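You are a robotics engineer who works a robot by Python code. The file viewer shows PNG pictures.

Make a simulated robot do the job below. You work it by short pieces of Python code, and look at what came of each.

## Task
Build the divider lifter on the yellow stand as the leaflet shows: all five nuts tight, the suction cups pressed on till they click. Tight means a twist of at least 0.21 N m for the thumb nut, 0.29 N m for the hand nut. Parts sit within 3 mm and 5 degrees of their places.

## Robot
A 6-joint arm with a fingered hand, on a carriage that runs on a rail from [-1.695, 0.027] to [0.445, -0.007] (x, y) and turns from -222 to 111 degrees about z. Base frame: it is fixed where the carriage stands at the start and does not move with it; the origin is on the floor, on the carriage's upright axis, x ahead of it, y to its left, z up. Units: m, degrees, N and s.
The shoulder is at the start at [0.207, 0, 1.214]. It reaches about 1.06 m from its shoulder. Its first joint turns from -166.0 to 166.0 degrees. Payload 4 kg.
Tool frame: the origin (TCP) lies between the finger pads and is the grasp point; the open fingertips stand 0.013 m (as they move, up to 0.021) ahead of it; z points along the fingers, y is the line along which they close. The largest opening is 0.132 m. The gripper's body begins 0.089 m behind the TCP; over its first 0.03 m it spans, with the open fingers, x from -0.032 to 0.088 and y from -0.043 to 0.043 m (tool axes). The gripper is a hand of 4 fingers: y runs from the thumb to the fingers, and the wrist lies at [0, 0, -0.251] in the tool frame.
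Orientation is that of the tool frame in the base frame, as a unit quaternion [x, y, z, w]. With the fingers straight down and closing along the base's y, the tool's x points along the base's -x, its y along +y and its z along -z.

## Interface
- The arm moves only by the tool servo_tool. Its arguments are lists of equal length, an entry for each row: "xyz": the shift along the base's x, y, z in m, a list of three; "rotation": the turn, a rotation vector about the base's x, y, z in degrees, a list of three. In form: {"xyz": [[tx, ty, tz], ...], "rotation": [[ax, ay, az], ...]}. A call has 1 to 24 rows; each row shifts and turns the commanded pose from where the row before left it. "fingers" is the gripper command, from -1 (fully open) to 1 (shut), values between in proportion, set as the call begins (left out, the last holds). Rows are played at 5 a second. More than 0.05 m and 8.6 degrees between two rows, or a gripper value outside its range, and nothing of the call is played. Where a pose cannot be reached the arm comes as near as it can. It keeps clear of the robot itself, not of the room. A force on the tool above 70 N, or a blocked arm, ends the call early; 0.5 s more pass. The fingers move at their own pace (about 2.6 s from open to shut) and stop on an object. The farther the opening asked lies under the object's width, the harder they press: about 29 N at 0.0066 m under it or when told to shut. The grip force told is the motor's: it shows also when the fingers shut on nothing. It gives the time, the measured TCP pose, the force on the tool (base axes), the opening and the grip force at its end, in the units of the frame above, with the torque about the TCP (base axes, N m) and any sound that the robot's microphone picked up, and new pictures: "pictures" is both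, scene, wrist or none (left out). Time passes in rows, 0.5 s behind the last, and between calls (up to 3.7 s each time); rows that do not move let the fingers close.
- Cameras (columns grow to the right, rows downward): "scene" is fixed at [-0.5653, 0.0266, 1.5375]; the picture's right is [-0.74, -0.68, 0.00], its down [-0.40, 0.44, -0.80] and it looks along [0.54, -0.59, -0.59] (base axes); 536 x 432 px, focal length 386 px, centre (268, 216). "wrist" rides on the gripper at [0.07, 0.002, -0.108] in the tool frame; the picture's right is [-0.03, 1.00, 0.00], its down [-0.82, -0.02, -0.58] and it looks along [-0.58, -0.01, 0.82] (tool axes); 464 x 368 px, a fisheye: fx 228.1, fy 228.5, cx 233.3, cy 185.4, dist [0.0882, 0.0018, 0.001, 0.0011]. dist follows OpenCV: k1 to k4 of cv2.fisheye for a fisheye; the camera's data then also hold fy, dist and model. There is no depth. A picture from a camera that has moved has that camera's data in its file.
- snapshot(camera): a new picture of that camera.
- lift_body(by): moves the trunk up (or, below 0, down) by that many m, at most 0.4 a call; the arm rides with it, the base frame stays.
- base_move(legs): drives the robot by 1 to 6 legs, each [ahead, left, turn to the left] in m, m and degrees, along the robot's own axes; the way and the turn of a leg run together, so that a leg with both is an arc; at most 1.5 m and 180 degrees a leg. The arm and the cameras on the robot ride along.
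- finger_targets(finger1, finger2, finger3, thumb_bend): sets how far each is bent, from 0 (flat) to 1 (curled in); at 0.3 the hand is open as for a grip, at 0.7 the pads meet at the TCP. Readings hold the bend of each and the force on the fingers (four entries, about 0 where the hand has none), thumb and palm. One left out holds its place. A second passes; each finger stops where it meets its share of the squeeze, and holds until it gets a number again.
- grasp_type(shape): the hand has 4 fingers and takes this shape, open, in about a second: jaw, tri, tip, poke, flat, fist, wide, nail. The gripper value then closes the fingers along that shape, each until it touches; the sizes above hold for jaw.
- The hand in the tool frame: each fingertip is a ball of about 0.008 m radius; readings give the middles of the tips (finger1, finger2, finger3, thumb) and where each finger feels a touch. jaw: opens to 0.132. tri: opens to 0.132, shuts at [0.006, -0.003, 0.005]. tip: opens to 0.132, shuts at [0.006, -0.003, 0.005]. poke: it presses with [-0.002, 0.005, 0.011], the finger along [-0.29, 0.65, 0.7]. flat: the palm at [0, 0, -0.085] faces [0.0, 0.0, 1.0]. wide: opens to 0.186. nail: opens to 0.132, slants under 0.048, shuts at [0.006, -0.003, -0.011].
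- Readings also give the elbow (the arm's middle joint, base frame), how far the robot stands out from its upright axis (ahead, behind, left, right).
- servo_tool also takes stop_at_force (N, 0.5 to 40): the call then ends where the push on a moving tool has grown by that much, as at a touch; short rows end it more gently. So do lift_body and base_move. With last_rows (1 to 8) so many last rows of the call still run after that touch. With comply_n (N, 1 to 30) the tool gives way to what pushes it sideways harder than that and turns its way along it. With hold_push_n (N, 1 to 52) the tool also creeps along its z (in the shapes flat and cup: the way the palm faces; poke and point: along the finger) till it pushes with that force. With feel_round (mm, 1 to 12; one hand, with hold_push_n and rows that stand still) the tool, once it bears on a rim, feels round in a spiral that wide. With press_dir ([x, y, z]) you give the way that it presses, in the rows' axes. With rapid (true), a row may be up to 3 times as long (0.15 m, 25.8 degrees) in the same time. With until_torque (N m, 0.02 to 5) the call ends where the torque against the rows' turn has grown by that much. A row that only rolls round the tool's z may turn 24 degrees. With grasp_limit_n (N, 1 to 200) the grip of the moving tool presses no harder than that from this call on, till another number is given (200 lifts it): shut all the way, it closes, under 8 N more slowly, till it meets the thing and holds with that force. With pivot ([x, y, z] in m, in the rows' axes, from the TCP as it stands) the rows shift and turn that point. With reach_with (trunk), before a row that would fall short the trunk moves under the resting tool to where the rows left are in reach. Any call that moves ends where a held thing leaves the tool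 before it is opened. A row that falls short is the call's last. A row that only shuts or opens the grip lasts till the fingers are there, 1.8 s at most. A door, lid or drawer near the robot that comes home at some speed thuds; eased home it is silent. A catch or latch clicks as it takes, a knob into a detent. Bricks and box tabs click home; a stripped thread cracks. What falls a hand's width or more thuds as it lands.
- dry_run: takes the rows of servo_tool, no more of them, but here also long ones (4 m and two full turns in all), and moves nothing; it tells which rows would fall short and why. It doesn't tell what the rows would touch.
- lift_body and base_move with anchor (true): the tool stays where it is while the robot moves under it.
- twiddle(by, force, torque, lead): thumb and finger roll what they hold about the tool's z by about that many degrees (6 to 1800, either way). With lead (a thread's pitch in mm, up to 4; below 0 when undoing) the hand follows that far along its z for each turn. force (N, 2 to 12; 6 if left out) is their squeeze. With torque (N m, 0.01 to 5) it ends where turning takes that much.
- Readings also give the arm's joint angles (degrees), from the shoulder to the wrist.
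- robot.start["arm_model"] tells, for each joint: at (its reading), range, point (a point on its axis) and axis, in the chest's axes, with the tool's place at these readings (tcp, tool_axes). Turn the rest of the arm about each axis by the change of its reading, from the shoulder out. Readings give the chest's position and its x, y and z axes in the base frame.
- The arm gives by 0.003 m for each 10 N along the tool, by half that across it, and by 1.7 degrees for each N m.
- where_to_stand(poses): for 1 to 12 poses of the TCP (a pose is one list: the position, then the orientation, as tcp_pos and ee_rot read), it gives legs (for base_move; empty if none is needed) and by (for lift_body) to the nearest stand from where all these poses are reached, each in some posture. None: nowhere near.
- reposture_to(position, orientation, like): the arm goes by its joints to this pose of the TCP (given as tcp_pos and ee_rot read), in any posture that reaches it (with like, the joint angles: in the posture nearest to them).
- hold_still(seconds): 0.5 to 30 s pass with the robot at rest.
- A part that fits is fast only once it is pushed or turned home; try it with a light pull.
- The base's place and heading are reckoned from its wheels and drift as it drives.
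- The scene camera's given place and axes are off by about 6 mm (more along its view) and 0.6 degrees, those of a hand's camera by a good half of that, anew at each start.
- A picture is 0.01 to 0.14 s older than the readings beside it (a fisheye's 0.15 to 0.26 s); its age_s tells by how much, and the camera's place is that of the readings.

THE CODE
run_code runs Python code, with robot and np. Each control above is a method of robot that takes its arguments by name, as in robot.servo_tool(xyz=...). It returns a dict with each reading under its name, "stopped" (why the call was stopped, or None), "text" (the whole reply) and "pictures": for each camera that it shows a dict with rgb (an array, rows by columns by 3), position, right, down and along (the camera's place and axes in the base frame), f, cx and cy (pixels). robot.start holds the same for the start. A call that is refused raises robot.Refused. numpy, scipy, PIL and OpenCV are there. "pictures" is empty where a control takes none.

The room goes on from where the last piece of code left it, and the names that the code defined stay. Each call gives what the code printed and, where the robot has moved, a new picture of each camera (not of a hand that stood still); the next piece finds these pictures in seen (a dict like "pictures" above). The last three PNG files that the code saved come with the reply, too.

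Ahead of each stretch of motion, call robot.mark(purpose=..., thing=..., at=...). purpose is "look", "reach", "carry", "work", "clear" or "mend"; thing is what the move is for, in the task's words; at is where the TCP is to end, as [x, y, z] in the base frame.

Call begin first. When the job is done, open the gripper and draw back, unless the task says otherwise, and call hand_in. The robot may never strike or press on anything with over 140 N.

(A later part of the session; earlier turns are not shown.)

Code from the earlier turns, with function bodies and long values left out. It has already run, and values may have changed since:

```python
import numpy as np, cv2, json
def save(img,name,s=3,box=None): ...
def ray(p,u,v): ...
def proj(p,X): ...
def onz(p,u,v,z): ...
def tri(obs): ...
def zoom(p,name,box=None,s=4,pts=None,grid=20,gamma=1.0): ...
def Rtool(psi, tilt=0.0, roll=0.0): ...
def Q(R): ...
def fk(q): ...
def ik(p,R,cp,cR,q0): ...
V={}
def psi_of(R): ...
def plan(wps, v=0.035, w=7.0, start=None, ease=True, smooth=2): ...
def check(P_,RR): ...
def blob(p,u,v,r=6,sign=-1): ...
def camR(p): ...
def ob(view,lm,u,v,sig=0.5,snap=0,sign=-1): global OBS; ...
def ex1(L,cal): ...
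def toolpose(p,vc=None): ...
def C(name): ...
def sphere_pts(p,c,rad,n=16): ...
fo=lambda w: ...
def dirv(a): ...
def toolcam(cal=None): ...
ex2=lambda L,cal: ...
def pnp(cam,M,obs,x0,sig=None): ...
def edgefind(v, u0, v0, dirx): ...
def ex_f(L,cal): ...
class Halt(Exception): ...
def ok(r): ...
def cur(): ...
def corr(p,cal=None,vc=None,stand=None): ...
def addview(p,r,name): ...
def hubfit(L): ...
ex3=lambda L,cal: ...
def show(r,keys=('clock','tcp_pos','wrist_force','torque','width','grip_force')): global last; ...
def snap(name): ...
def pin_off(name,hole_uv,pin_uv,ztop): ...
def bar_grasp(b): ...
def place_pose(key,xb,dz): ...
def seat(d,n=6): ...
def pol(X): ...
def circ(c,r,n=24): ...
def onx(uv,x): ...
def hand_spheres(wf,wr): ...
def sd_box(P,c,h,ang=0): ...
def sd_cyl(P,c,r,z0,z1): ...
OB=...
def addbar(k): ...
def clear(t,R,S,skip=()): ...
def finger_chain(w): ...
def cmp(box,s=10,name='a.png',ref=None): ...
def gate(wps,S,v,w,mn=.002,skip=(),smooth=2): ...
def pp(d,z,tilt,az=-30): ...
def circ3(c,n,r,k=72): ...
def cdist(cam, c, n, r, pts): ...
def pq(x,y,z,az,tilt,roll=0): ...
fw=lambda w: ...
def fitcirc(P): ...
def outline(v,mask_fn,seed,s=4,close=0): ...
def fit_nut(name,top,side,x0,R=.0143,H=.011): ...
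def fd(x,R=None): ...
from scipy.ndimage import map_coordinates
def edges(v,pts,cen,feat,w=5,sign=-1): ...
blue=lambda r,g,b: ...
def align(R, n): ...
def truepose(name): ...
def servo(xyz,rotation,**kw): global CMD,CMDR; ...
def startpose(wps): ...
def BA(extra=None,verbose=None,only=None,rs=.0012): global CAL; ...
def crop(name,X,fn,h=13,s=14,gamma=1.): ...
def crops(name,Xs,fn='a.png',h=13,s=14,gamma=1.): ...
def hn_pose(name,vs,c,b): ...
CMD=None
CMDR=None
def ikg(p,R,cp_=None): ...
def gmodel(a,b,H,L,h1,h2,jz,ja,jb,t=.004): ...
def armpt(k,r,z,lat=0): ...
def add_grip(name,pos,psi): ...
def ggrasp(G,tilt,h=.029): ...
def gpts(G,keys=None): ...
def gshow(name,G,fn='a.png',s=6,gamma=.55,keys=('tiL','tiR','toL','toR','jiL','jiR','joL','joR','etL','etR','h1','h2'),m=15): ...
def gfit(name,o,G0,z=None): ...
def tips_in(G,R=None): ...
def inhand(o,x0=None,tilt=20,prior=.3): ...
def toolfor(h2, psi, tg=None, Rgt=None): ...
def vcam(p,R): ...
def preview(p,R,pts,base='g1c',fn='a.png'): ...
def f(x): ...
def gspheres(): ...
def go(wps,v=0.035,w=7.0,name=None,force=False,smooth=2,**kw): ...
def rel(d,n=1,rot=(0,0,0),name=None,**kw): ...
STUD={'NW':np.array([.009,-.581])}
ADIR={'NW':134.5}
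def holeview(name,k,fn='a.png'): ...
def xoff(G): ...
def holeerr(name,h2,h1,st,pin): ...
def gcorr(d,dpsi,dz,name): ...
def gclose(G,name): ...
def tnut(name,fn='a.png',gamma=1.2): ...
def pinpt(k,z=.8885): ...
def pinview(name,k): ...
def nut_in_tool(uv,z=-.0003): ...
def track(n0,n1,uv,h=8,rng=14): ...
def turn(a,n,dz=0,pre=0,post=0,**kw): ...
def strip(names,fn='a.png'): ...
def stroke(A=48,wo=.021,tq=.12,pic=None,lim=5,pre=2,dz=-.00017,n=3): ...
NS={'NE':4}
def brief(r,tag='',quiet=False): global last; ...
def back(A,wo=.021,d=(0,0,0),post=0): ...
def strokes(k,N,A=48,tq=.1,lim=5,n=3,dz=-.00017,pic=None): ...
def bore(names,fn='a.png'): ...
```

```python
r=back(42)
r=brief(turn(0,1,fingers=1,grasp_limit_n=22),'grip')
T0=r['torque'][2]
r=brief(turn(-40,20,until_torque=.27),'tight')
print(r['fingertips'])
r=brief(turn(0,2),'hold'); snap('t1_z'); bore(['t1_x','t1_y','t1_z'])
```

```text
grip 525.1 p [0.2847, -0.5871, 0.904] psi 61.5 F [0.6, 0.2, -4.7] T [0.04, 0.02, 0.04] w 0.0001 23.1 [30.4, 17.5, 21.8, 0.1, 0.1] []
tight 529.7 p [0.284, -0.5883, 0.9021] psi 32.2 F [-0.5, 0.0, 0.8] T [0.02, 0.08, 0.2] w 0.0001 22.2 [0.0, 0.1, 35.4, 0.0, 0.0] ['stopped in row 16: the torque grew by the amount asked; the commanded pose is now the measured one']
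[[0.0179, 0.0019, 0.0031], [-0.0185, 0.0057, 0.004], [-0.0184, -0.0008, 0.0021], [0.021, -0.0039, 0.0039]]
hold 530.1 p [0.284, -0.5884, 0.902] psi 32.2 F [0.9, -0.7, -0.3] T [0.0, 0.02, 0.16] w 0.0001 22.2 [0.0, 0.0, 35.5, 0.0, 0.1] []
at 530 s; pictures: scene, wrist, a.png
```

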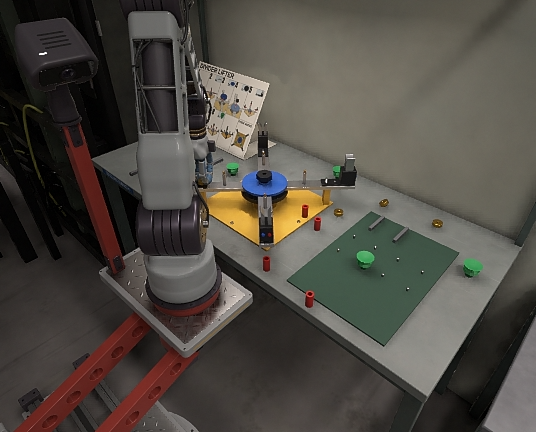

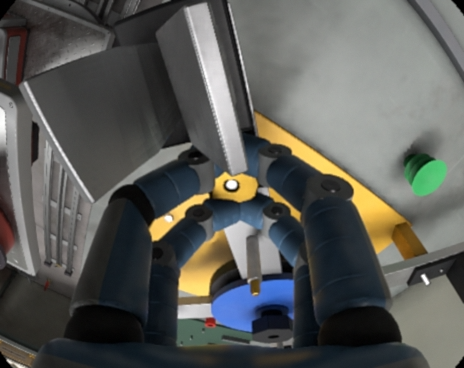

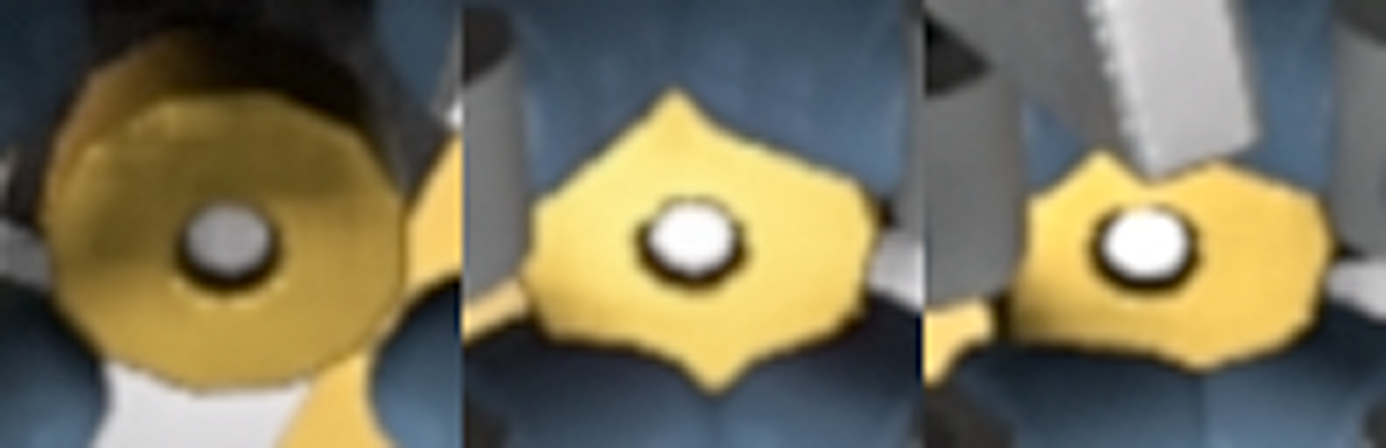

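```python
for i in range(4):
    r=brief(turn(-2.5,1,until_torque=.2),'step')
    if r['stopped'] or r['torque'][2]>.28: break
print(r['fingertips']); snap('t1_w'); bore(['t1_y','t1_z','t1_w'])
```

```text
step 531.1 p [0.2841, -0.5885, 0.9019] psi 30.1 F [1.7, -2.5, 3.2] T [0.04, 0.03, 0.32] w 0.0001 22.2 [0.0, 0.0, 41.0, 0.0, 0.1] []
[[0.0179, 0.0019, 0.0031], [-0.0185, 0.0057, 0.004], [-0.0176, -0.0002, 0.0013], [0.021, -0.0039, 0.0039]]
at 531 s; pictures: scene, wrist, a.png
```

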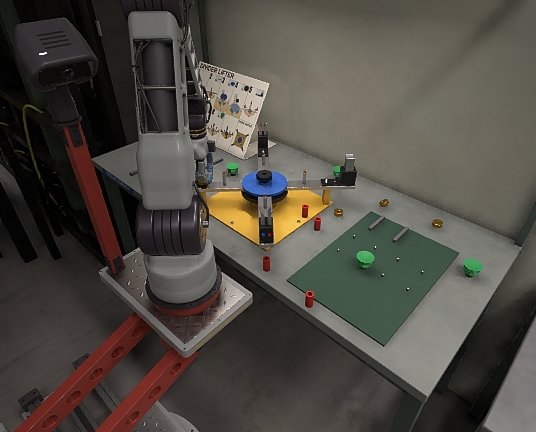

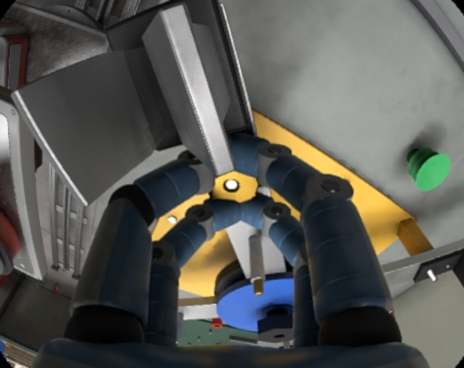

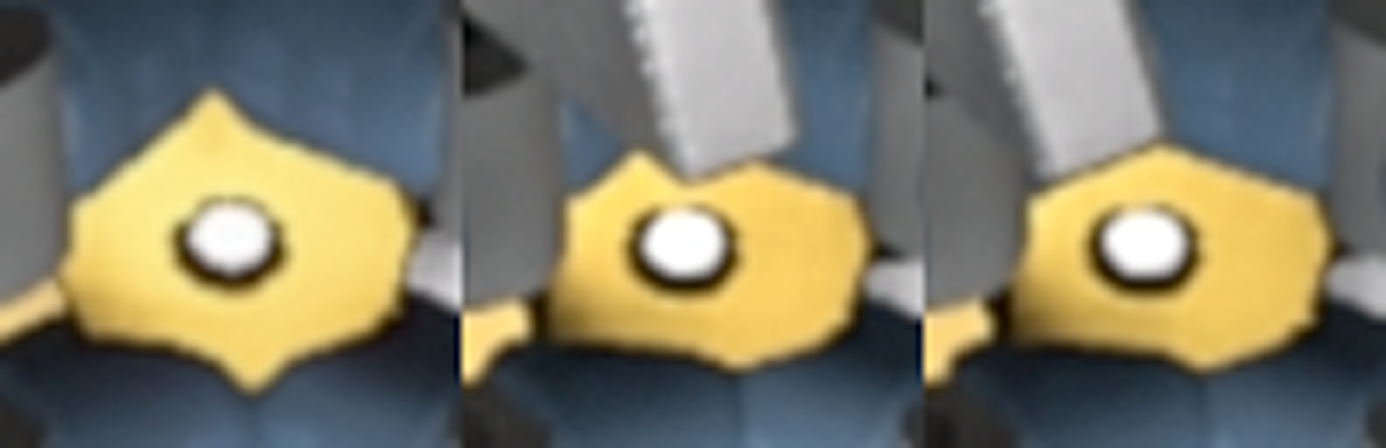

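```python
def add_nut(k): OB['tn'+k]=lambda P: sd_cyl(P,STUD[k],.0148,.886,.902)
N2=np.array([-.0651,-.841,.8163])
OB['nut2']=lambda P: sd_cyl(P,N2,.0148,.8,.8165)
Rg=Rtool(134); pg=np.r_[N2[:2],.8158]; S=hand_spheres(.036,.036)
for z in(0,.03,.06,.1): print(clear(pg+[0,0,z],Rg,S)[:4])
p0,R0=cur()
wps=[(p0+[0,0,.035],Rtool(40)),(np.array([.24,-.62,.975]),Rtool(52)),(np.array([.03,-.76,.975]),Rtool(112)),(np.array([-.062,-.83,.93]),Rtool(132)),(pg+[0,0,.07],Rg),(pg+[0,0,.03],Rg)]
gate(wps,S,.032,7,mn=.003,skip=('studNE','barNE'))
robot.mark(purpose='clear',thing='thumb nut',at=(p0+[0,0,.04]).tolist())
r=ok(rel([0,0,0],1,fingers=fo(.034),grasp_limit_n=200))
snap('t1_done')
robot.mark(purpose='reach',thing='thumb nut',at=pg.tolist())
r=ok(go(wps,v=.032,w=7,name='t2h')); add_nut('NE')
crops('t2h',[N2],h=26,s=14,gamma=1.3)
zoom(V['t1_done'],'b.png',(150,100,320,260),5,grid=0,gamma=.8)
```

```text
[(np.float64(0.0018), 'table'), (np.float64(0.0075), 'gSWj'), (np.float64(0.0078), 'plate'), (np.float64(0.0079), 'gSWb')]
[(np.float64(0.009), 'gSWj'), (np.float64(0.0102), 'gSWb'), (np.float64(0.0121), 'barSW'), (np.float64(0.0206), 'postSW')]
[(np.float64(0.009), 'gSWj'), (np.float64(0.0129), 'barSW'), (np.float64(0.014), 'gSWb'), (np.float64(0.0237), 'postSW')]
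[(np.float64(0.0147), 'gSWb'), (np.float64(0.0159), 'gSWj'), (np.float64(0.0298), 'barSW'), (np.float64(0.0334), 'studSW')]
clearance 0.009 gSWj row 20 of 21
532.7 [0.284, -0.5884, 0.9019] [-0.2, -0.8, 0.6] [0.03, -0.02, 0.04] 0.0348 0.1 psi 30.13 z [-0.007  0.004] q [-43.2, 16.1, 0.0, 129.0, -0.1, 35.2, 14.0] m-cmd [ 2.2 -2.5 -0.2]
   | mean force: [0.58, -0.45, -0.49]
537.4 [-0.0627, -0.8435, 0.8452] [0.5, -0.4, 0.5] [-0.02, -0.01, 0.0] 0.0342 0.0 psi 134.21 z [0.    0.006] q [8.0, 36.0, 0.0, 104.7, 0.0, 39.7, -141.4] m-cmd [ 1.7 -1.8 -0.4]
   | mean force: [-0.21, -0.26, -0.09]
   err mm [ 2.4 -2.5 -0.6]
[[232.0, 155.9]]
at 537 s; pictures: scene, wrist, a.png, b.png
```

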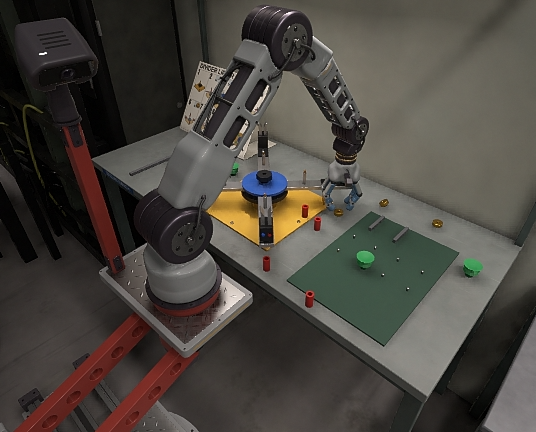

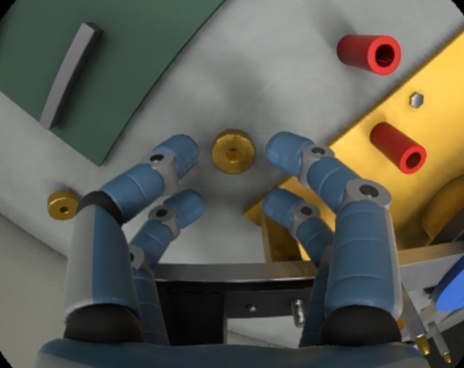

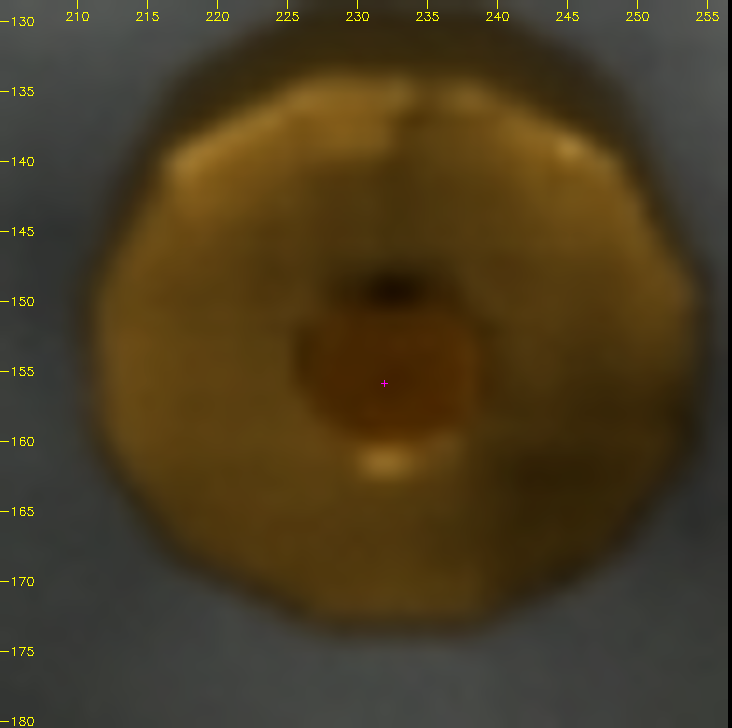

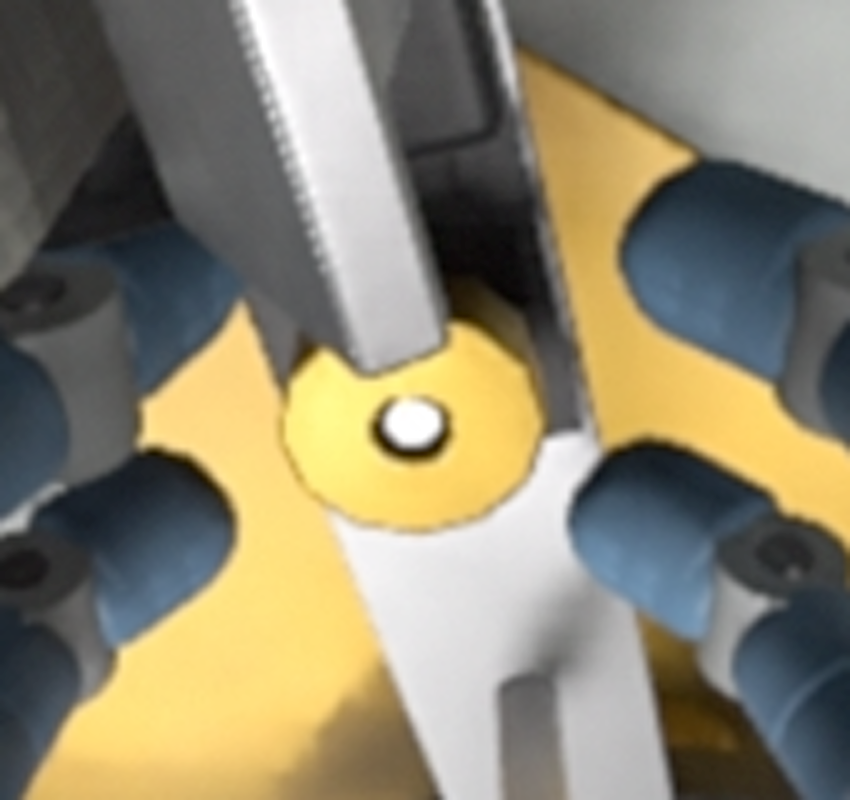

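```python
c=C('t2h'); N2=onz(c,232.6,154.2,.8160); tp,_=truepose('t2h'); print(N2,tp,'nut3',onz(c,64.5,210,.8175),'sl1',onz(c,413.5,160.5,.8455),'sl2',onz(c,385.5,56,.8375))
def relgo(d,v=.008,name=None,R=None,**kw):
    # straight move by d from where the last picture says the tool is
    global CMD,CMDR
    CMD=None; p,R0=cur(); return go([(p+np.array(d),R if R is not None else R0)],v=v,name=name,**kw)
d=np.r_[N2[:2]-tp[:2],.8155-tp[2]]; print(d)
CMD=None; p,R=cur()
r=ok(go([(p+d*[1,1,.4],Rg),(p+d,Rg)],v=.008,name='t2g'))
tnut('t2g')
```

```text
[-0.0656 -0.8399  0.816 ] [-0.0626 -0.8429  0.8459] nut3 [-0.1424 -0.9801  0.8175] sl1 [ 0.0059 -0.7547  0.8455] sl2 [-0.0561 -0.7375  0.8375]
[-0.003   0.003  -0.0304]
539.1 [-0.065, -0.8395, 0.8155] [0.4, 0.2, 0.2] [-0.01, 0.02, -0.02] 0.0342 0.0 psi 134.21 z [ 0.001 -0.007] q [8.3, 38.5, 0.0, 106.4, 0.1, 34.8, -141.7] m-cmd [0.7 1.  0.7]
   | mean force: [-0.03, 0.21, 0.08]
   err mm [0.7 1.  0.7]
nominal top centre [232.769 186.758]
at 539 s; pictures: scene, wrist, a.png
```

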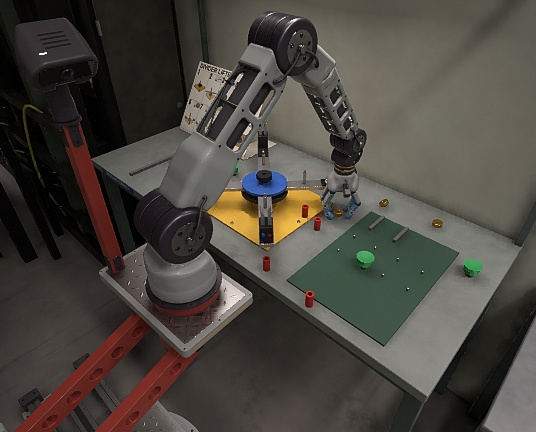

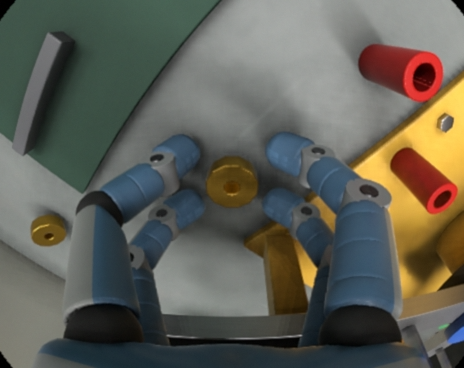

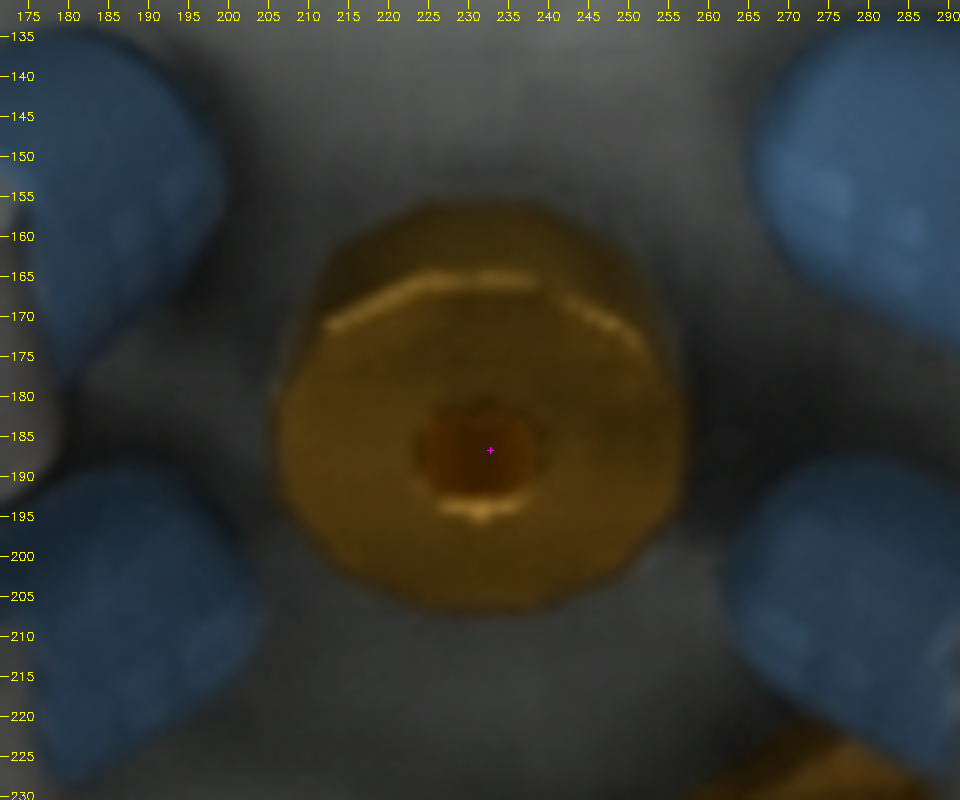

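```python
r=ok(rel([0,0,0],1,fingers=1,grasp_limit_n=8)); print(last['finger forces'])
assert min(np.array(last['finger forces'])[[0,1,2,4]])>1
OB.pop('nut2',None)
k='SW'; ADIR[k]=224.4; Rh=Rtool(ADIR[k]-180+18); ph=np.r_[STUD[k],.921]
SN=np.vstack([hand_spheres(0,0),[[x,y,.012,.004] for x in(-.008,.008) for y in(-.008,.008)]])
p0,R0=cur()
wps=[(p0+[0,0,.05],R0),(np.array([-.052,-.828,.925]),Rtool(112)),(np.array([-.018,-.836,.94]),Rtool(72)),(ph+[0,0,.008],Rh),(ph,Rh)]
gate(wps,SN,.02,7,mn=.003,skip=('table','plate'))
robot.mark(purpose='carry',thing='thumb nut',at=(ph-[0,0,.012]).tolist())
r=ok(go(wps,v=.02,w=7,name='t2p'))
GS=np.r_[STUD[k]+.0653*dirv(ADIR[k])[:2],.8838,np.radians(ADIR[k]-180)]
def standview(name,k,G):
    c=C(name); P=[proj(c,X) for X in gpts(G,('tiL','tiR','jiL','jiR','etL','etR')).values()]+[proj(c,np.r_[STUD[k]-.0703*dirv(ADIR[k])[:2],z]) for z in(.8825,.9305)]
    zoom(V[name],'a.png',(130,10,330,350),4,pts=P,grid=10,gamma=.7); print(np.round(P,1).tolist())
standview('t2p',k,GS)
```

```text
541.0 [-0.0649, -0.8395, 0.8153] [0.7, 0.4, 0.3] [0.03, 0.03, -0.02] 0.0023 7.8 psi 134.21 z [ 0.001 -0.007] q [8.3, 38.5, 0.0, 106.4, 0.1, 34.7, -141.7] m-cmd [0.8 1.  0.5]
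   | mean force: [-0.05, -0.03, 0.3]
   | touch: [[0.0157, 0.0041, 0.0042], [-0.0138, 0.0049, 0.0036], [-0.0146, -0.0029, 0.0041], [0.0152, -0.0032, 0.0048]]
[12.2, 5.8, 11.1, 0.0, 4.9, 0.0]
clearance 0.004 studSW row 14 of 15
544.5 [0.0043, -0.8577, 0.9205] [0.1, -0.7, -1.0] [-0.01, 0.0, -0.05] 0.0023 7.6 psi 62.83 z [ 0.007 -0.003] q [1.2, 30.4, 0.0, 100.6, 0.5, 48.8, -63.4] m-cmd [ 0.6  0.9 -0.4]
   | mean force: [-0.41, 0.11, -0.47]
   | touch: [[0.0157, 0.0049, 0.004], [-0.0138, 0.0044, 0.0041], [-0.0146, -0.003, 0.0037], [0.0155, -0.0015, 0.0043]]
   err mm [ 0.8  1.2 -0.5]
[[186.4, 245.9], [178.3, 321.0], [239.3, 256.3], [230.1, 328.1], [213.7, 132.1], [264.6, 146.4], [267.9, 54.3], [285.2, 61.9]]
at 545 s; pictures: scene, wrist, a.png
```

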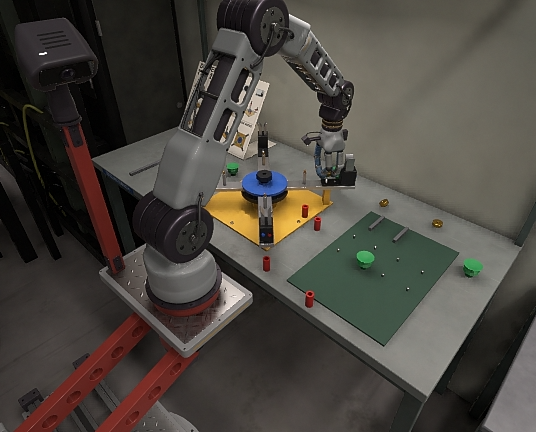

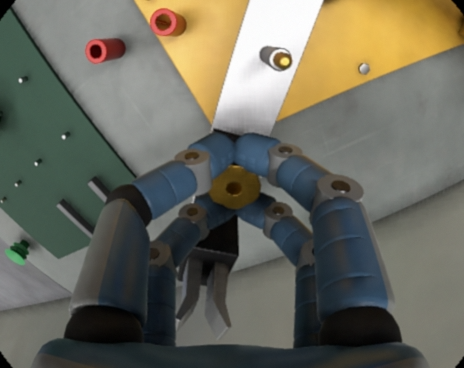

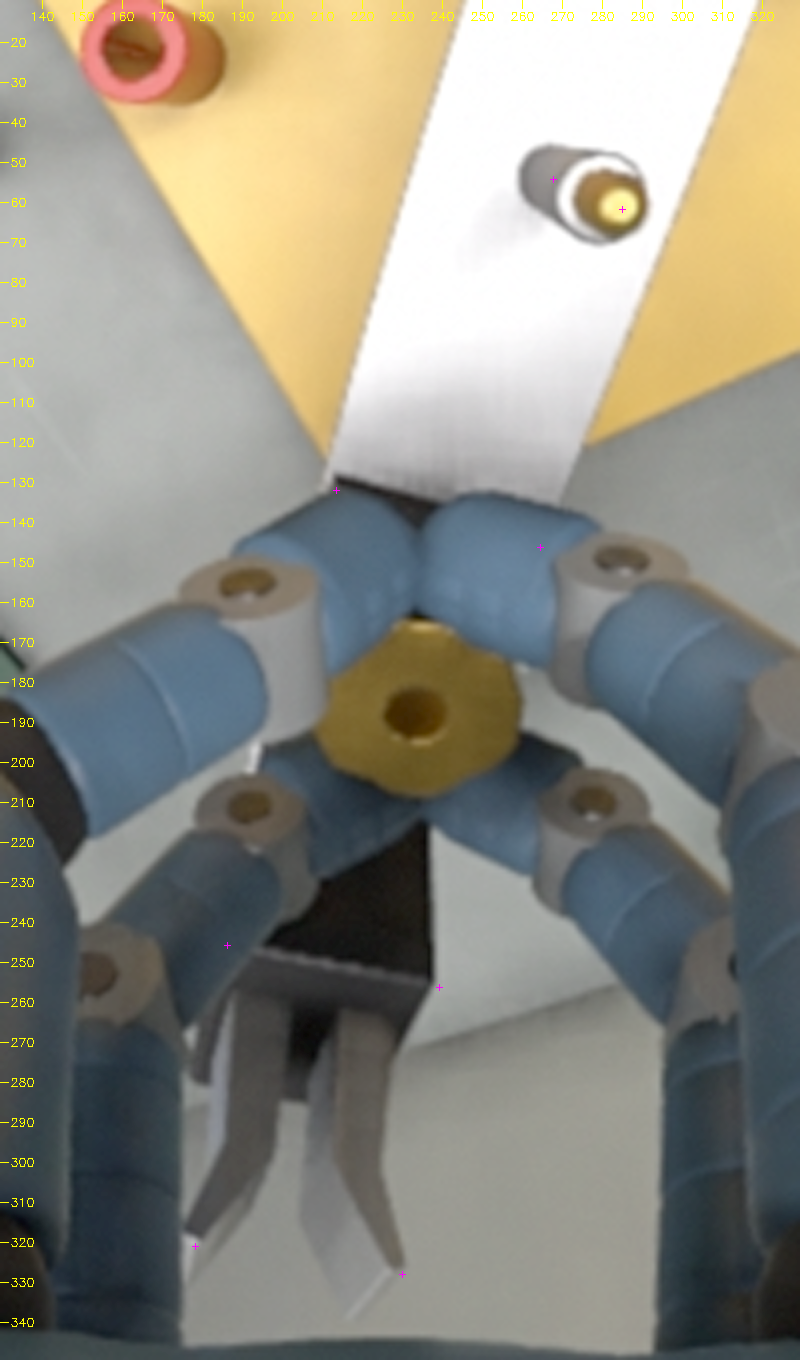

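```python
c=C('t2p'); tp,_=truepose('t2p')
s1=onz(c,284,60.6,.9305)[:2]+.0703*dirv(ADIR[k])[:2]; s1b=onz(c,267,53.5,.8825)[:2]+.0703*dirv(ADIR[k])[:2]
Gf=gfit('t2p',dict(etL=(212.7,129.7),tiR=(237.8,255.5),jiR=(229,326.5),jiL=(177.3,318.5)),GS,z=.8838); s2=gpts(Gf)['h2'][:2]
print(s1,s1b,s2,tp); d=(s1+s1b+s2)/3-tp[:2]; print(d)
STEM={'SW':onz(c,284,60.6,.9305)[:2]}
def nutdown(d,name):
    r=servo([[d[0]*.8,d[1]*.8,-.0015]]+[[0,0,-.0015]]*11,[[0,0,0]]*12,stop_at_force=3); show(r)
    r=rel([0,0,0],2,name=name); print(last['finger forces']); tnut(name,gamma=.8); return r
assert np.linalg.norm(d)<.003
r=nutdown(d,'t2s')
```

```text
G [-0.0433 -0.9033  0.8832] 44.26 res [ 0.2  0.4  0.5 -0.9 -0.2 -0.1 -0.4  0.6 -0.3]
[ 0.0033 -0.8583] [ 0.0032 -0.8583] [ 0.0035 -0.8577] [ 0.0041 -0.8576  0.9211]
[-0.0008 -0.0005]
546.4 [0.0036, -0.8559, 0.9153] [0.2, 0.1, 0.1] [-0.01, -0.05, 0.0] 0.0022 8.0 psi 62.83 z [ 0.009 -0.004] q [1.2, 30.7, 0.0, 101.2, 0.5, 47.9, -63.5] m-cmd [0.4 0.6 0. ]
   | touch: [[0.0148, 0.0044, 0.004], [-0.0143, 0.0047, 0.0048], [-0.0154, -0.0025, 0.0045], [0.0162, -0.0021, 0.0034]]
   | stopped in row 7: the force on the tool changed by as much as was asked; the commanded pose now lies on the row's line, as far along as the tool got
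546.8 [0.0036, -0.8559, 0.9153] [-0.9, -0.3, -0.3] [-0.01, 0.03, -0.06] 0.0022 7.8 psi 62.83 z [ 0.009 -0.004] q [1.2, 30.7, 0.0, 101.2, 0.5, 47.9, -63.5] m-cmd [0.4 0.6 0. ]
   | mean force: [0.13, 0.0, 0.11]
   | touch: [[0.0151, 0.0042, 0.0039], [-0.0144, 0.0046, 0.0042], [-0.0151, -0.0017, 0.0048], [0.0163, -0.002, 0.0044]]
[12.5, 6.1, 11.5, 0.1, 5.0, 0.0]
nominal top centre [232.769 186.758]
at 547 s; pictures: scene, wrist, a.png
```

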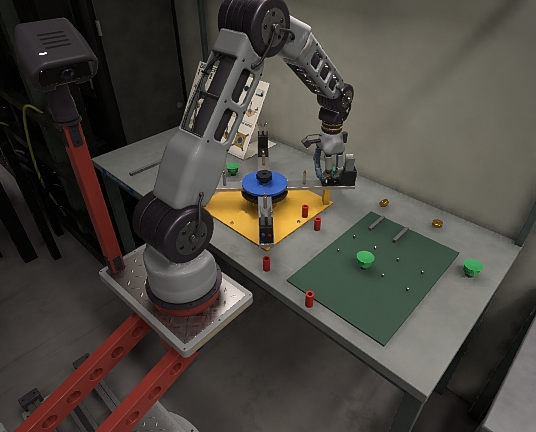

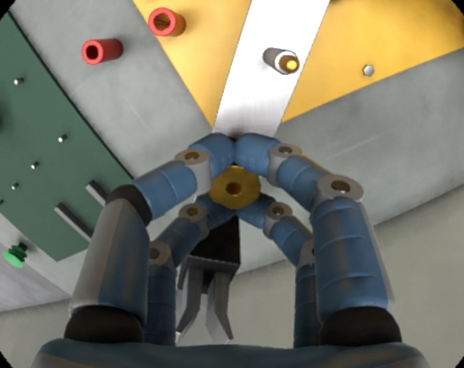

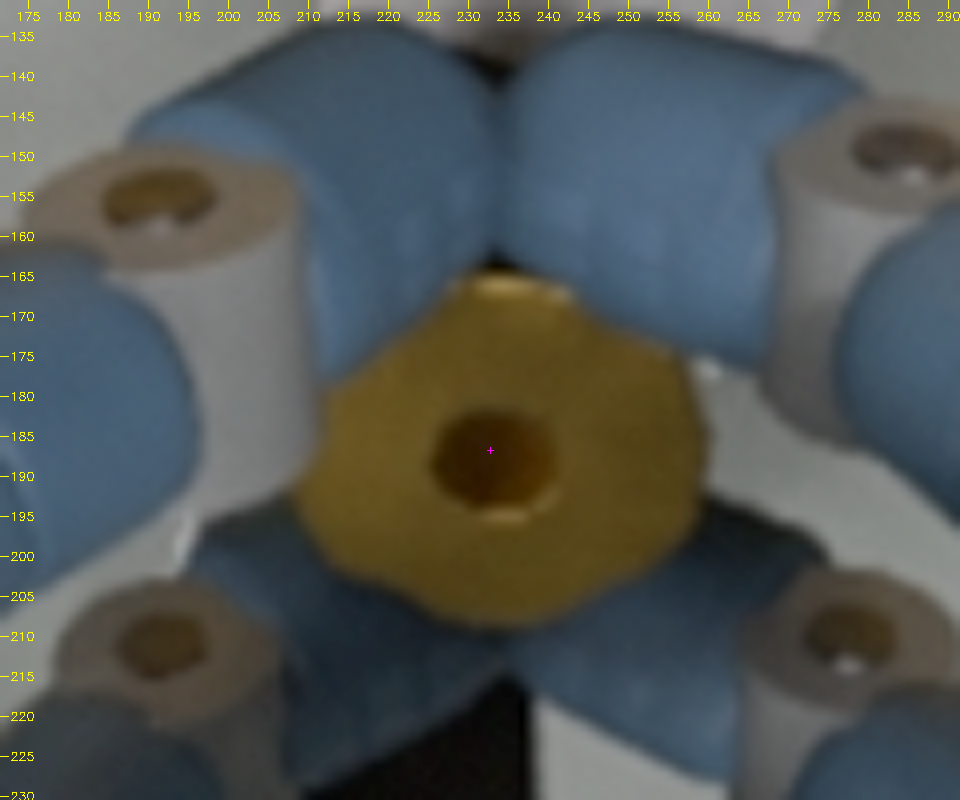

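```python
def stemfit(name,k,z=.9305):
    # bright flat end of the brass tip, near its predicted place
    c=C(name); q=proj(c,np.r_[STEM[k],z]); im=V[name]['rgb'].astype(float); s=6; h=12
    x0,y0=int(q[0])-h,int(q[1])-h; a=cv2.resize(im[y0:y0+2*h,x0:x0+2*h],None,fx=s,fy=s,interpolation=cv2.INTER_CUBIC)
    m=((a[...,0]-a[...,2])>45)&(a[...,1]>175); n,l,st,ce=cv2.connectedComponentsWithStats(m.astype(np.uint8))
    j=1+np.argmin(np.linalg.norm(ce[1:]-h*s,axis=1)+1000*(st[1:,4]<300)); uv=np.array([x0,y0])+(ce[j]+.5)/s-.5
    return uv,onz(c,*uv,z)
uv,X=stemfit('t2p','SW'); print(uv,X)
uv,X2=stemfit('t2s','SW'); print(uv,X2)
tp2,_=truepose('t2s'); d2=X2[:2]+.0703*dirv(ADIR[k])[:2]-tp2[:2]; print(tp2,d2)
crops('t2s',[X2],h=26,s=12)
```

```text
[284.4045  60.9519] [ 0.0536 -0.8093  0.9305]
[291.3998  64.3753] [ 0.0539 -0.8097  0.9305]
[ 0.0036 -0.8568  0.9154] [ 0.0001 -0.002 ]
[[291.4, 64.4]]
at 547 s; pictures: a.png
```

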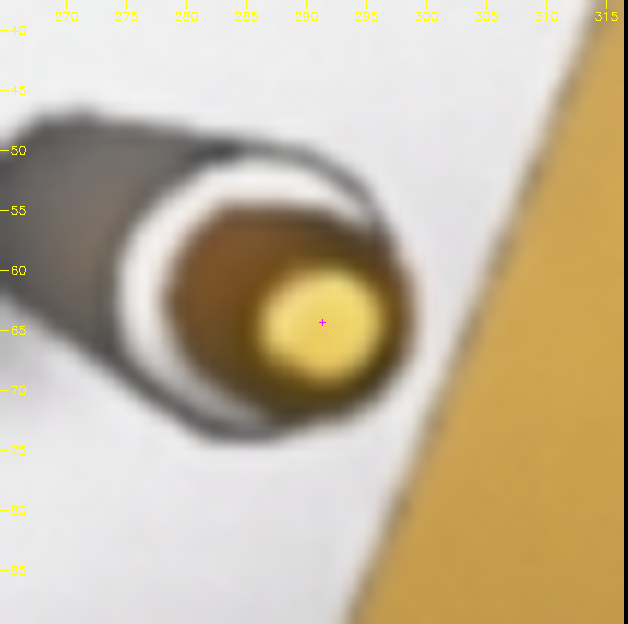

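```python
r=servo([[d2[0],d2[1],.0002],[0,0,0],[0,-.0002,-.001]]+[[0,-.00005,-.0015]]*6,[[0,0,0]]*9,stop_at_force=4); show(r)
r=rel([0,0,0],2,name='t2s2'); print(last['finger forces']); tnut('t2s2',gamma=.8)
uv,X2=stemfit('t2s2','SW'); print(X2[:2]+.0703*dirv(ADIR[k])[:2]-truepose('t2s2')[0][:2])
```

```text
549.2 [0.003, -0.8591, 0.905] [0.7, 1.6, 0.7] [0.02, -0.01, -0.01] 0.0022 8.1 psi 62.83 z [ 0.007 -0.003] q [1.2, 31.7, 0.0, 101.1, 0.5, 47.0, -63.5] m-cmd [0.3 0.4 0. ]
   | touch: [[0.0154, 0.004, 0.0043], [-0.0154, 0.0036, 0.0041], [-0.0148, -0.0021, 0.004], [0.0153, -0.0025, 0.0045]]
   | stopped in row 9: the force on the tool changed by as much as was asked; the commanded pose now lies on the row's line, as far along as the tool got
549.9 [0.003, -0.8593, 0.905] [0.6, 4.6, -0.3] [-0.01, 0.01, 0.01] 0.0022 8.3 psi 62.83 z [ 0.008 -0.002] q [1.2, 31.8, 0.0, 101.0, 0.5, 47.1, -63.5] m-cmd [0.3 0.2 0. ]
   | mean force: [0.89, 3.0, 0.57]
   | touch: [[0.0158, 0.0045, 0.0038], [-0.0148, 0.0037, 0.0039], [-0.0156, -0.0015, 0.0035], [0.0151, -0.0033, 0.0034]]
[13.8, 6.0, 11.1, 0.0, 6.1, 0.0]
nominal top centre [232.769 186.758]
[0.0001 0.0004]
at 550 s; pictures: scene, wrist, a.png
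```

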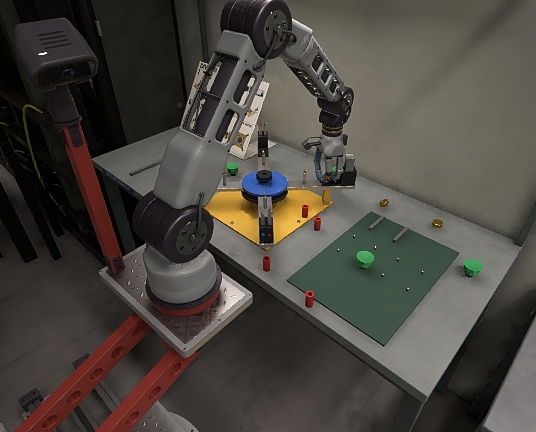

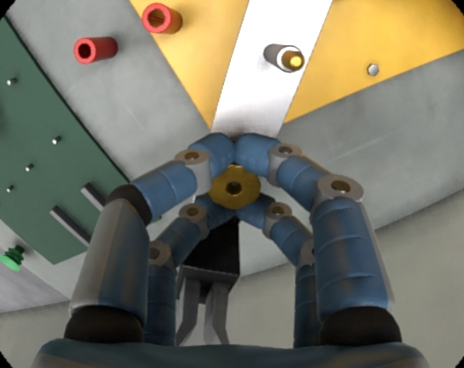

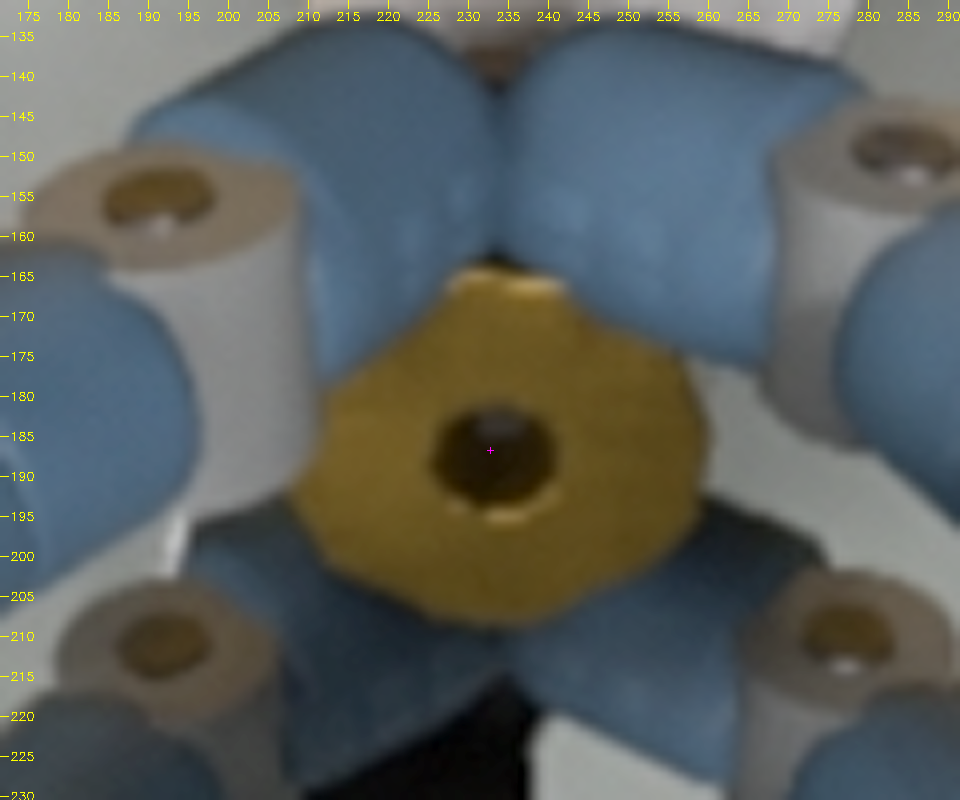

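```python
robot.mark(purpose='work',thing='thumb nut',at=np.array(last['tcp_pos']).tolist())
NS[k]=1
r=brief(servo([[0,.0004,0]]+[[0,0,0]]*2,[[0,0,-14.3]]*3,until_torque=.12),'first')
assert not r['stopped']
r=back(48.5,post=2); brief(r,'back'); snap('t2_0')
def strokes(k,N,A=48,tq=.1,lim=6,n=3,dz=0,pic=None,quiet=True):
    log=[]
    for i in range(N):
        r=brief(turn(-A,n,dz=dz,pre=1,fingers=1,grasp_limit_n=lim,until_torque=tq),'turn%d'%(NS[k]+1),quiet=quiet)
        NS[k]+=1; log.append('%d:%.2f/%.0f'%(NS[k],r['torque'][2],np.linalg.norm(r['wrist_force'])))
        if r['stopped'] or np.linalg.norm(r['wrist_force'])>10 or abs(r['torque'][2])>.105: break
        r=back(A,post=2 if (pic and i==N-1) else 0)
        if r['stopped'] or np.linalg.norm(r['wrist_force'])>4: raise Halt('touch on the way back')
    print(' '.join(log)); brief(r,'end')
    if pic: snap(pic)
    return r
r=strokes(k,15,A=49,dz=-.00004,pic='t2_15')
bore(['t2_0','t2_15'])
```

```text
first 550.8 p [0.0031, -0.859, 0.9051] psi 20.1 F [2.1, 3.5, -2.1] T [0.02, 0.01, 0.0] w 0.0021 7.8 [13.0, 5.6, 11.7, 0.0, 6.0] []
back 552.4 p [0.0028, -0.8595, 0.9048] psi 68.5 F [0.0, -0.1, 0.7] T [0.01, 0.0, 0.02] w 0.0213 0.0 [0.0, 0.1, 0.1, 0.1, 0.0] []
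2:0.02/0 3:0.03/3 4:0.01/2 5:0.05/1 6:0.00/3 7:0.00/0 8:0.03/2 9:0.00/0 10:0.01/3 11:0.03/3 12:0.05/1 13:0.06/4 14:0.02/2 15:0.02/4 16:0.06/3
end 601.8 p [0.0013, -0.8605, 0.9068] psi 68.8 F [0.5, -0.4, 0.3] T [0.01, -0.01, -0.01] w 0.0217 0.0 [0.0, 0.0, 0.0, 0.1, 0.0] []
at 602 s; pictures: scene, wrist, a.png
```

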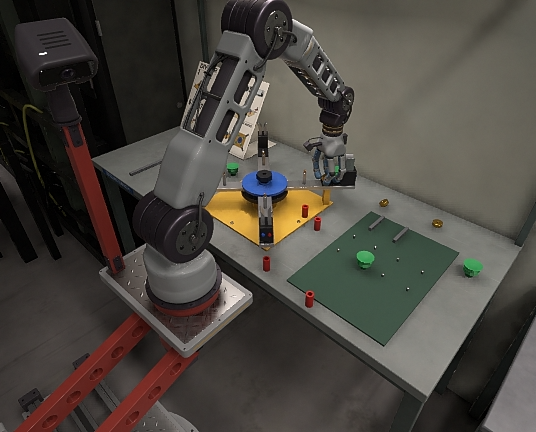

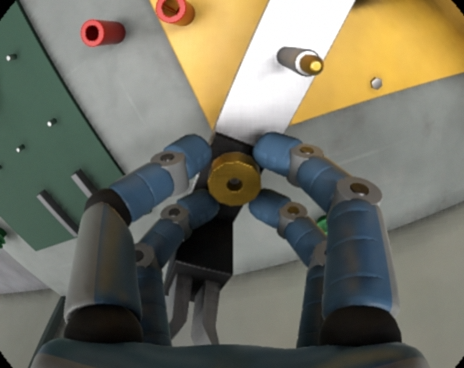

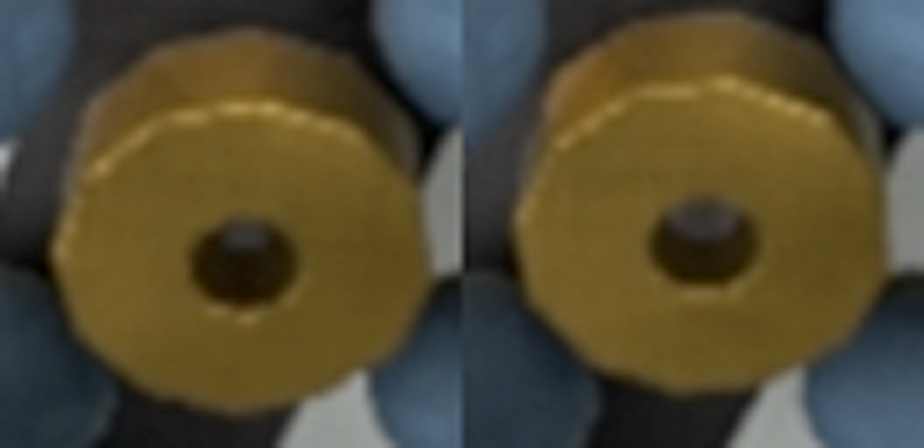

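```python
r=strokes(k,14,A=49,dz=-.0001,pic='t2_29')
bore(['t2_0','t2_15','t2_29'],)
```

```text
17:0.00/1 18:0.04/4 19:0.05/4 20:0.04/4 21:0.04/3 22:0.03/3 23:0.04/1 24:0.02/3 25:0.01/3 26:0.01/3 27:0.02/3 28:0.02/4 29:0.04/3 30:0.04/3
end 649.8 p [0.0027, -0.8596, 0.906] psi 68.8 F [0.9, 0.3, -0.5] T [-0.02, -0.01, 0.02] w 0.0232 0.0 [0.0, 0.1, 0.0, 0.0, 0.0] []
at 650 s; pictures: scene, wrist, a.png
```

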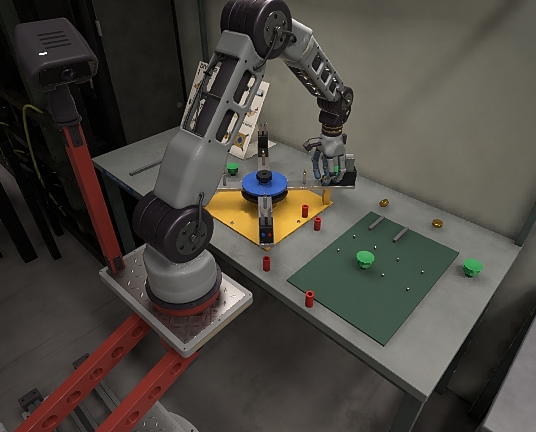

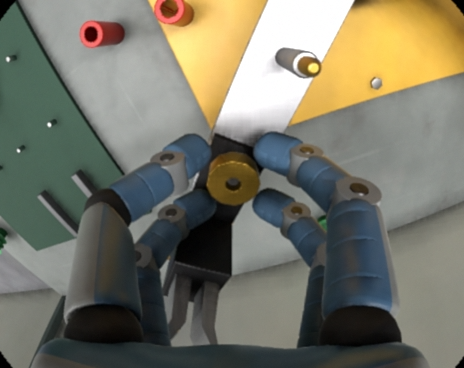

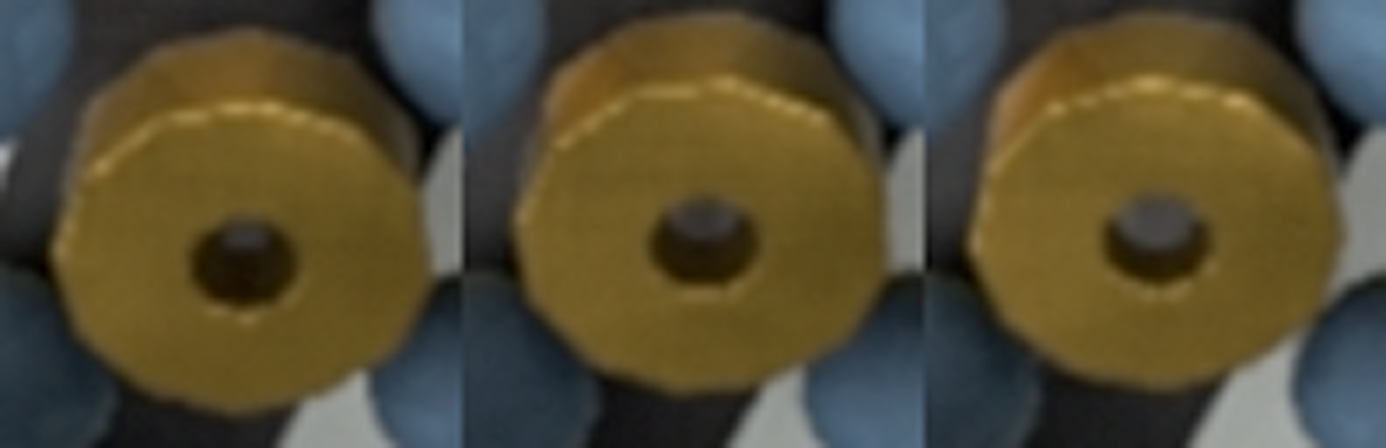

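```python
def phase(name,z=.001,dbg=False):
    v=V[name]; tc=toolcam(); F=v['rgb'][...,0].astype(float)-v['rgb'][...,2].astype(float)
    c0=np.array([0,0,z]); th=np.radians(np.arange(80,281,2.))
    for it in range(3):
        rs=np.linspace(.0115,.018,66); R_=[]
        for t in th:
            P=c0+np.outer(rs,[np.cos(t),np.sin(t),0]); q=proj(tc,P); pr=map_coordinates(F,[q[:,1],q[:,0]],order=3)
            lev=.5*(pr[:8].mean()+pr[-8:].mean()); i=np.argmax(pr<lev); R_.append(np.interp(lev,[pr[i],pr[i-1]],[rs[i],rs[i-1]]))
        R_=np.array(R_); A=np.c_[np.ones_like(th),np.cos(th),np.sin(th),np.cos(2*th),np.sin(2*th),np.cos(12*th),np.sin(12*th)]
        s1=np.linalg.lstsq(A[:,:3],R_,rcond=None)[0]; c0=c0+[s1[1],s1[2],0]
    s=np.linalg.lstsq(A,R_,rcond=None)[0]; ph=np.degrees(np.arctan2(s[6],s[5]))/12
    return (psi_of(v['R'])-ph)%30,np.hypot(s[5],s[6])*1e3,c0
print([np.round(phase(n)[:2],2) for n in('t2_0','t2_15','t2_29')])
prev=phase('t2_29')[0]
for i in range(3):
    r=strokes(k,1,A=49,dz=-.0003,pic='t2_p%d'%i); p_=phase('t2_p%d'%i); print('phase',p_,'step mod 30',(prev-p_[0])%30); prev=p_[0]
    if r['stopped']: break
```

```text
[array([2.4 , 0.14]), array([28.69,  0.14]), array([9.89, 0.13])]
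31:-0.01/3
end 652.9 p [0.003, -0.8598, 0.9054] psi 69.0 F [0.5, -0.2, 0.1] T [0.01, 0.0, -0.01] w 0.0215 0.0 [0.0, 0.0, 0.0, 0.0, 0.0] []
phase (np.float64(26.53705325403277), np.float64(0.18869055301107435), array([ 0.0014, -0.    ,  0.001 ])) step mod 30 13.349365633359852
32:0.02/3
end 655.8 p [0.0032, -0.8599, 0.9055] psi 69.2 F [-1.2, 0.4, 0.4] T [0.0, 0.02, 0.02] w 0.0218 0.1 [0.0, 0.0, 0.1, 0.0, 0.1] []
phase (np.float64(6.9584344297650205), np.float64(0.14041790466219495), array([ 0.0014, -0.001 ,  0.001 ])) step mod 30 19.57861882426775
33:0.00/2
end 659.1 p [0.0018, -0.8598, 0.9052] psi 69.0 F [0.1, -0.9, 0.2] T [-0.02, 0.01, -0.01] w 0.0215 0.0 [0.0, 0.0, 0.0, 0.0, 0.0] []
phase (np.float64(3.1611057487287155), np.float64(0.17066883405258274), array([0.0004, 0.0008, 0.001 ])) step mod 30 3.797328681036305
at 659 s; pictures: scene, wrist
```

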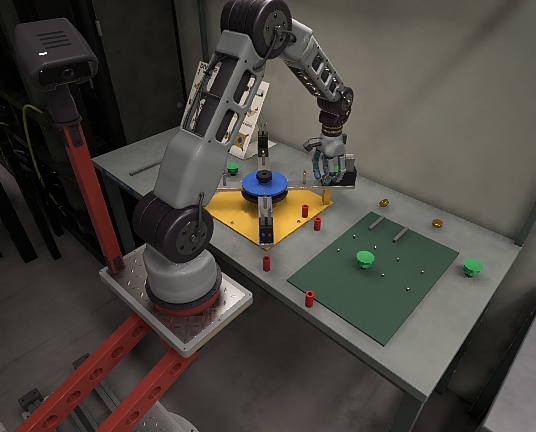

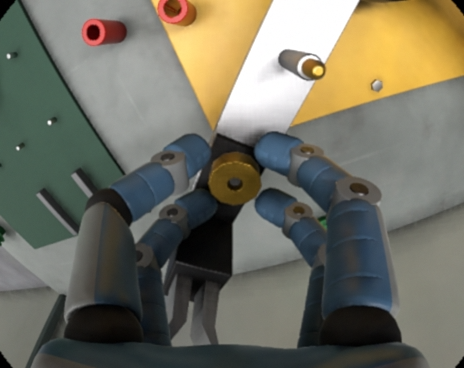

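```python
r=strokes(k,12,A=49,lim=8,dz=-.00005,pic='t2_45')
bore(['t2_29','t2_p2','t2_45'])
```

```text
34:0.06/3 35:0.05/3 36:-0.01/1 37:0.03/2 38:0.04/2 39:0.03/1 40:0.05/4 41:0.06/4 42:0.04/3 43:0.01/2 44:0.02/1 45:0.05/3
end 696.8 p [0.0017, -0.8603, 0.9041] psi 69.4 F [0.3, 0.1, 0.1] T [-0.01, 0.02, 0.02] w 0.0205 0.1 [0.0, 0.1, 0.0, 0.1, 0.0] []
at 697 s; pictures: scene, wrist, a.png
```

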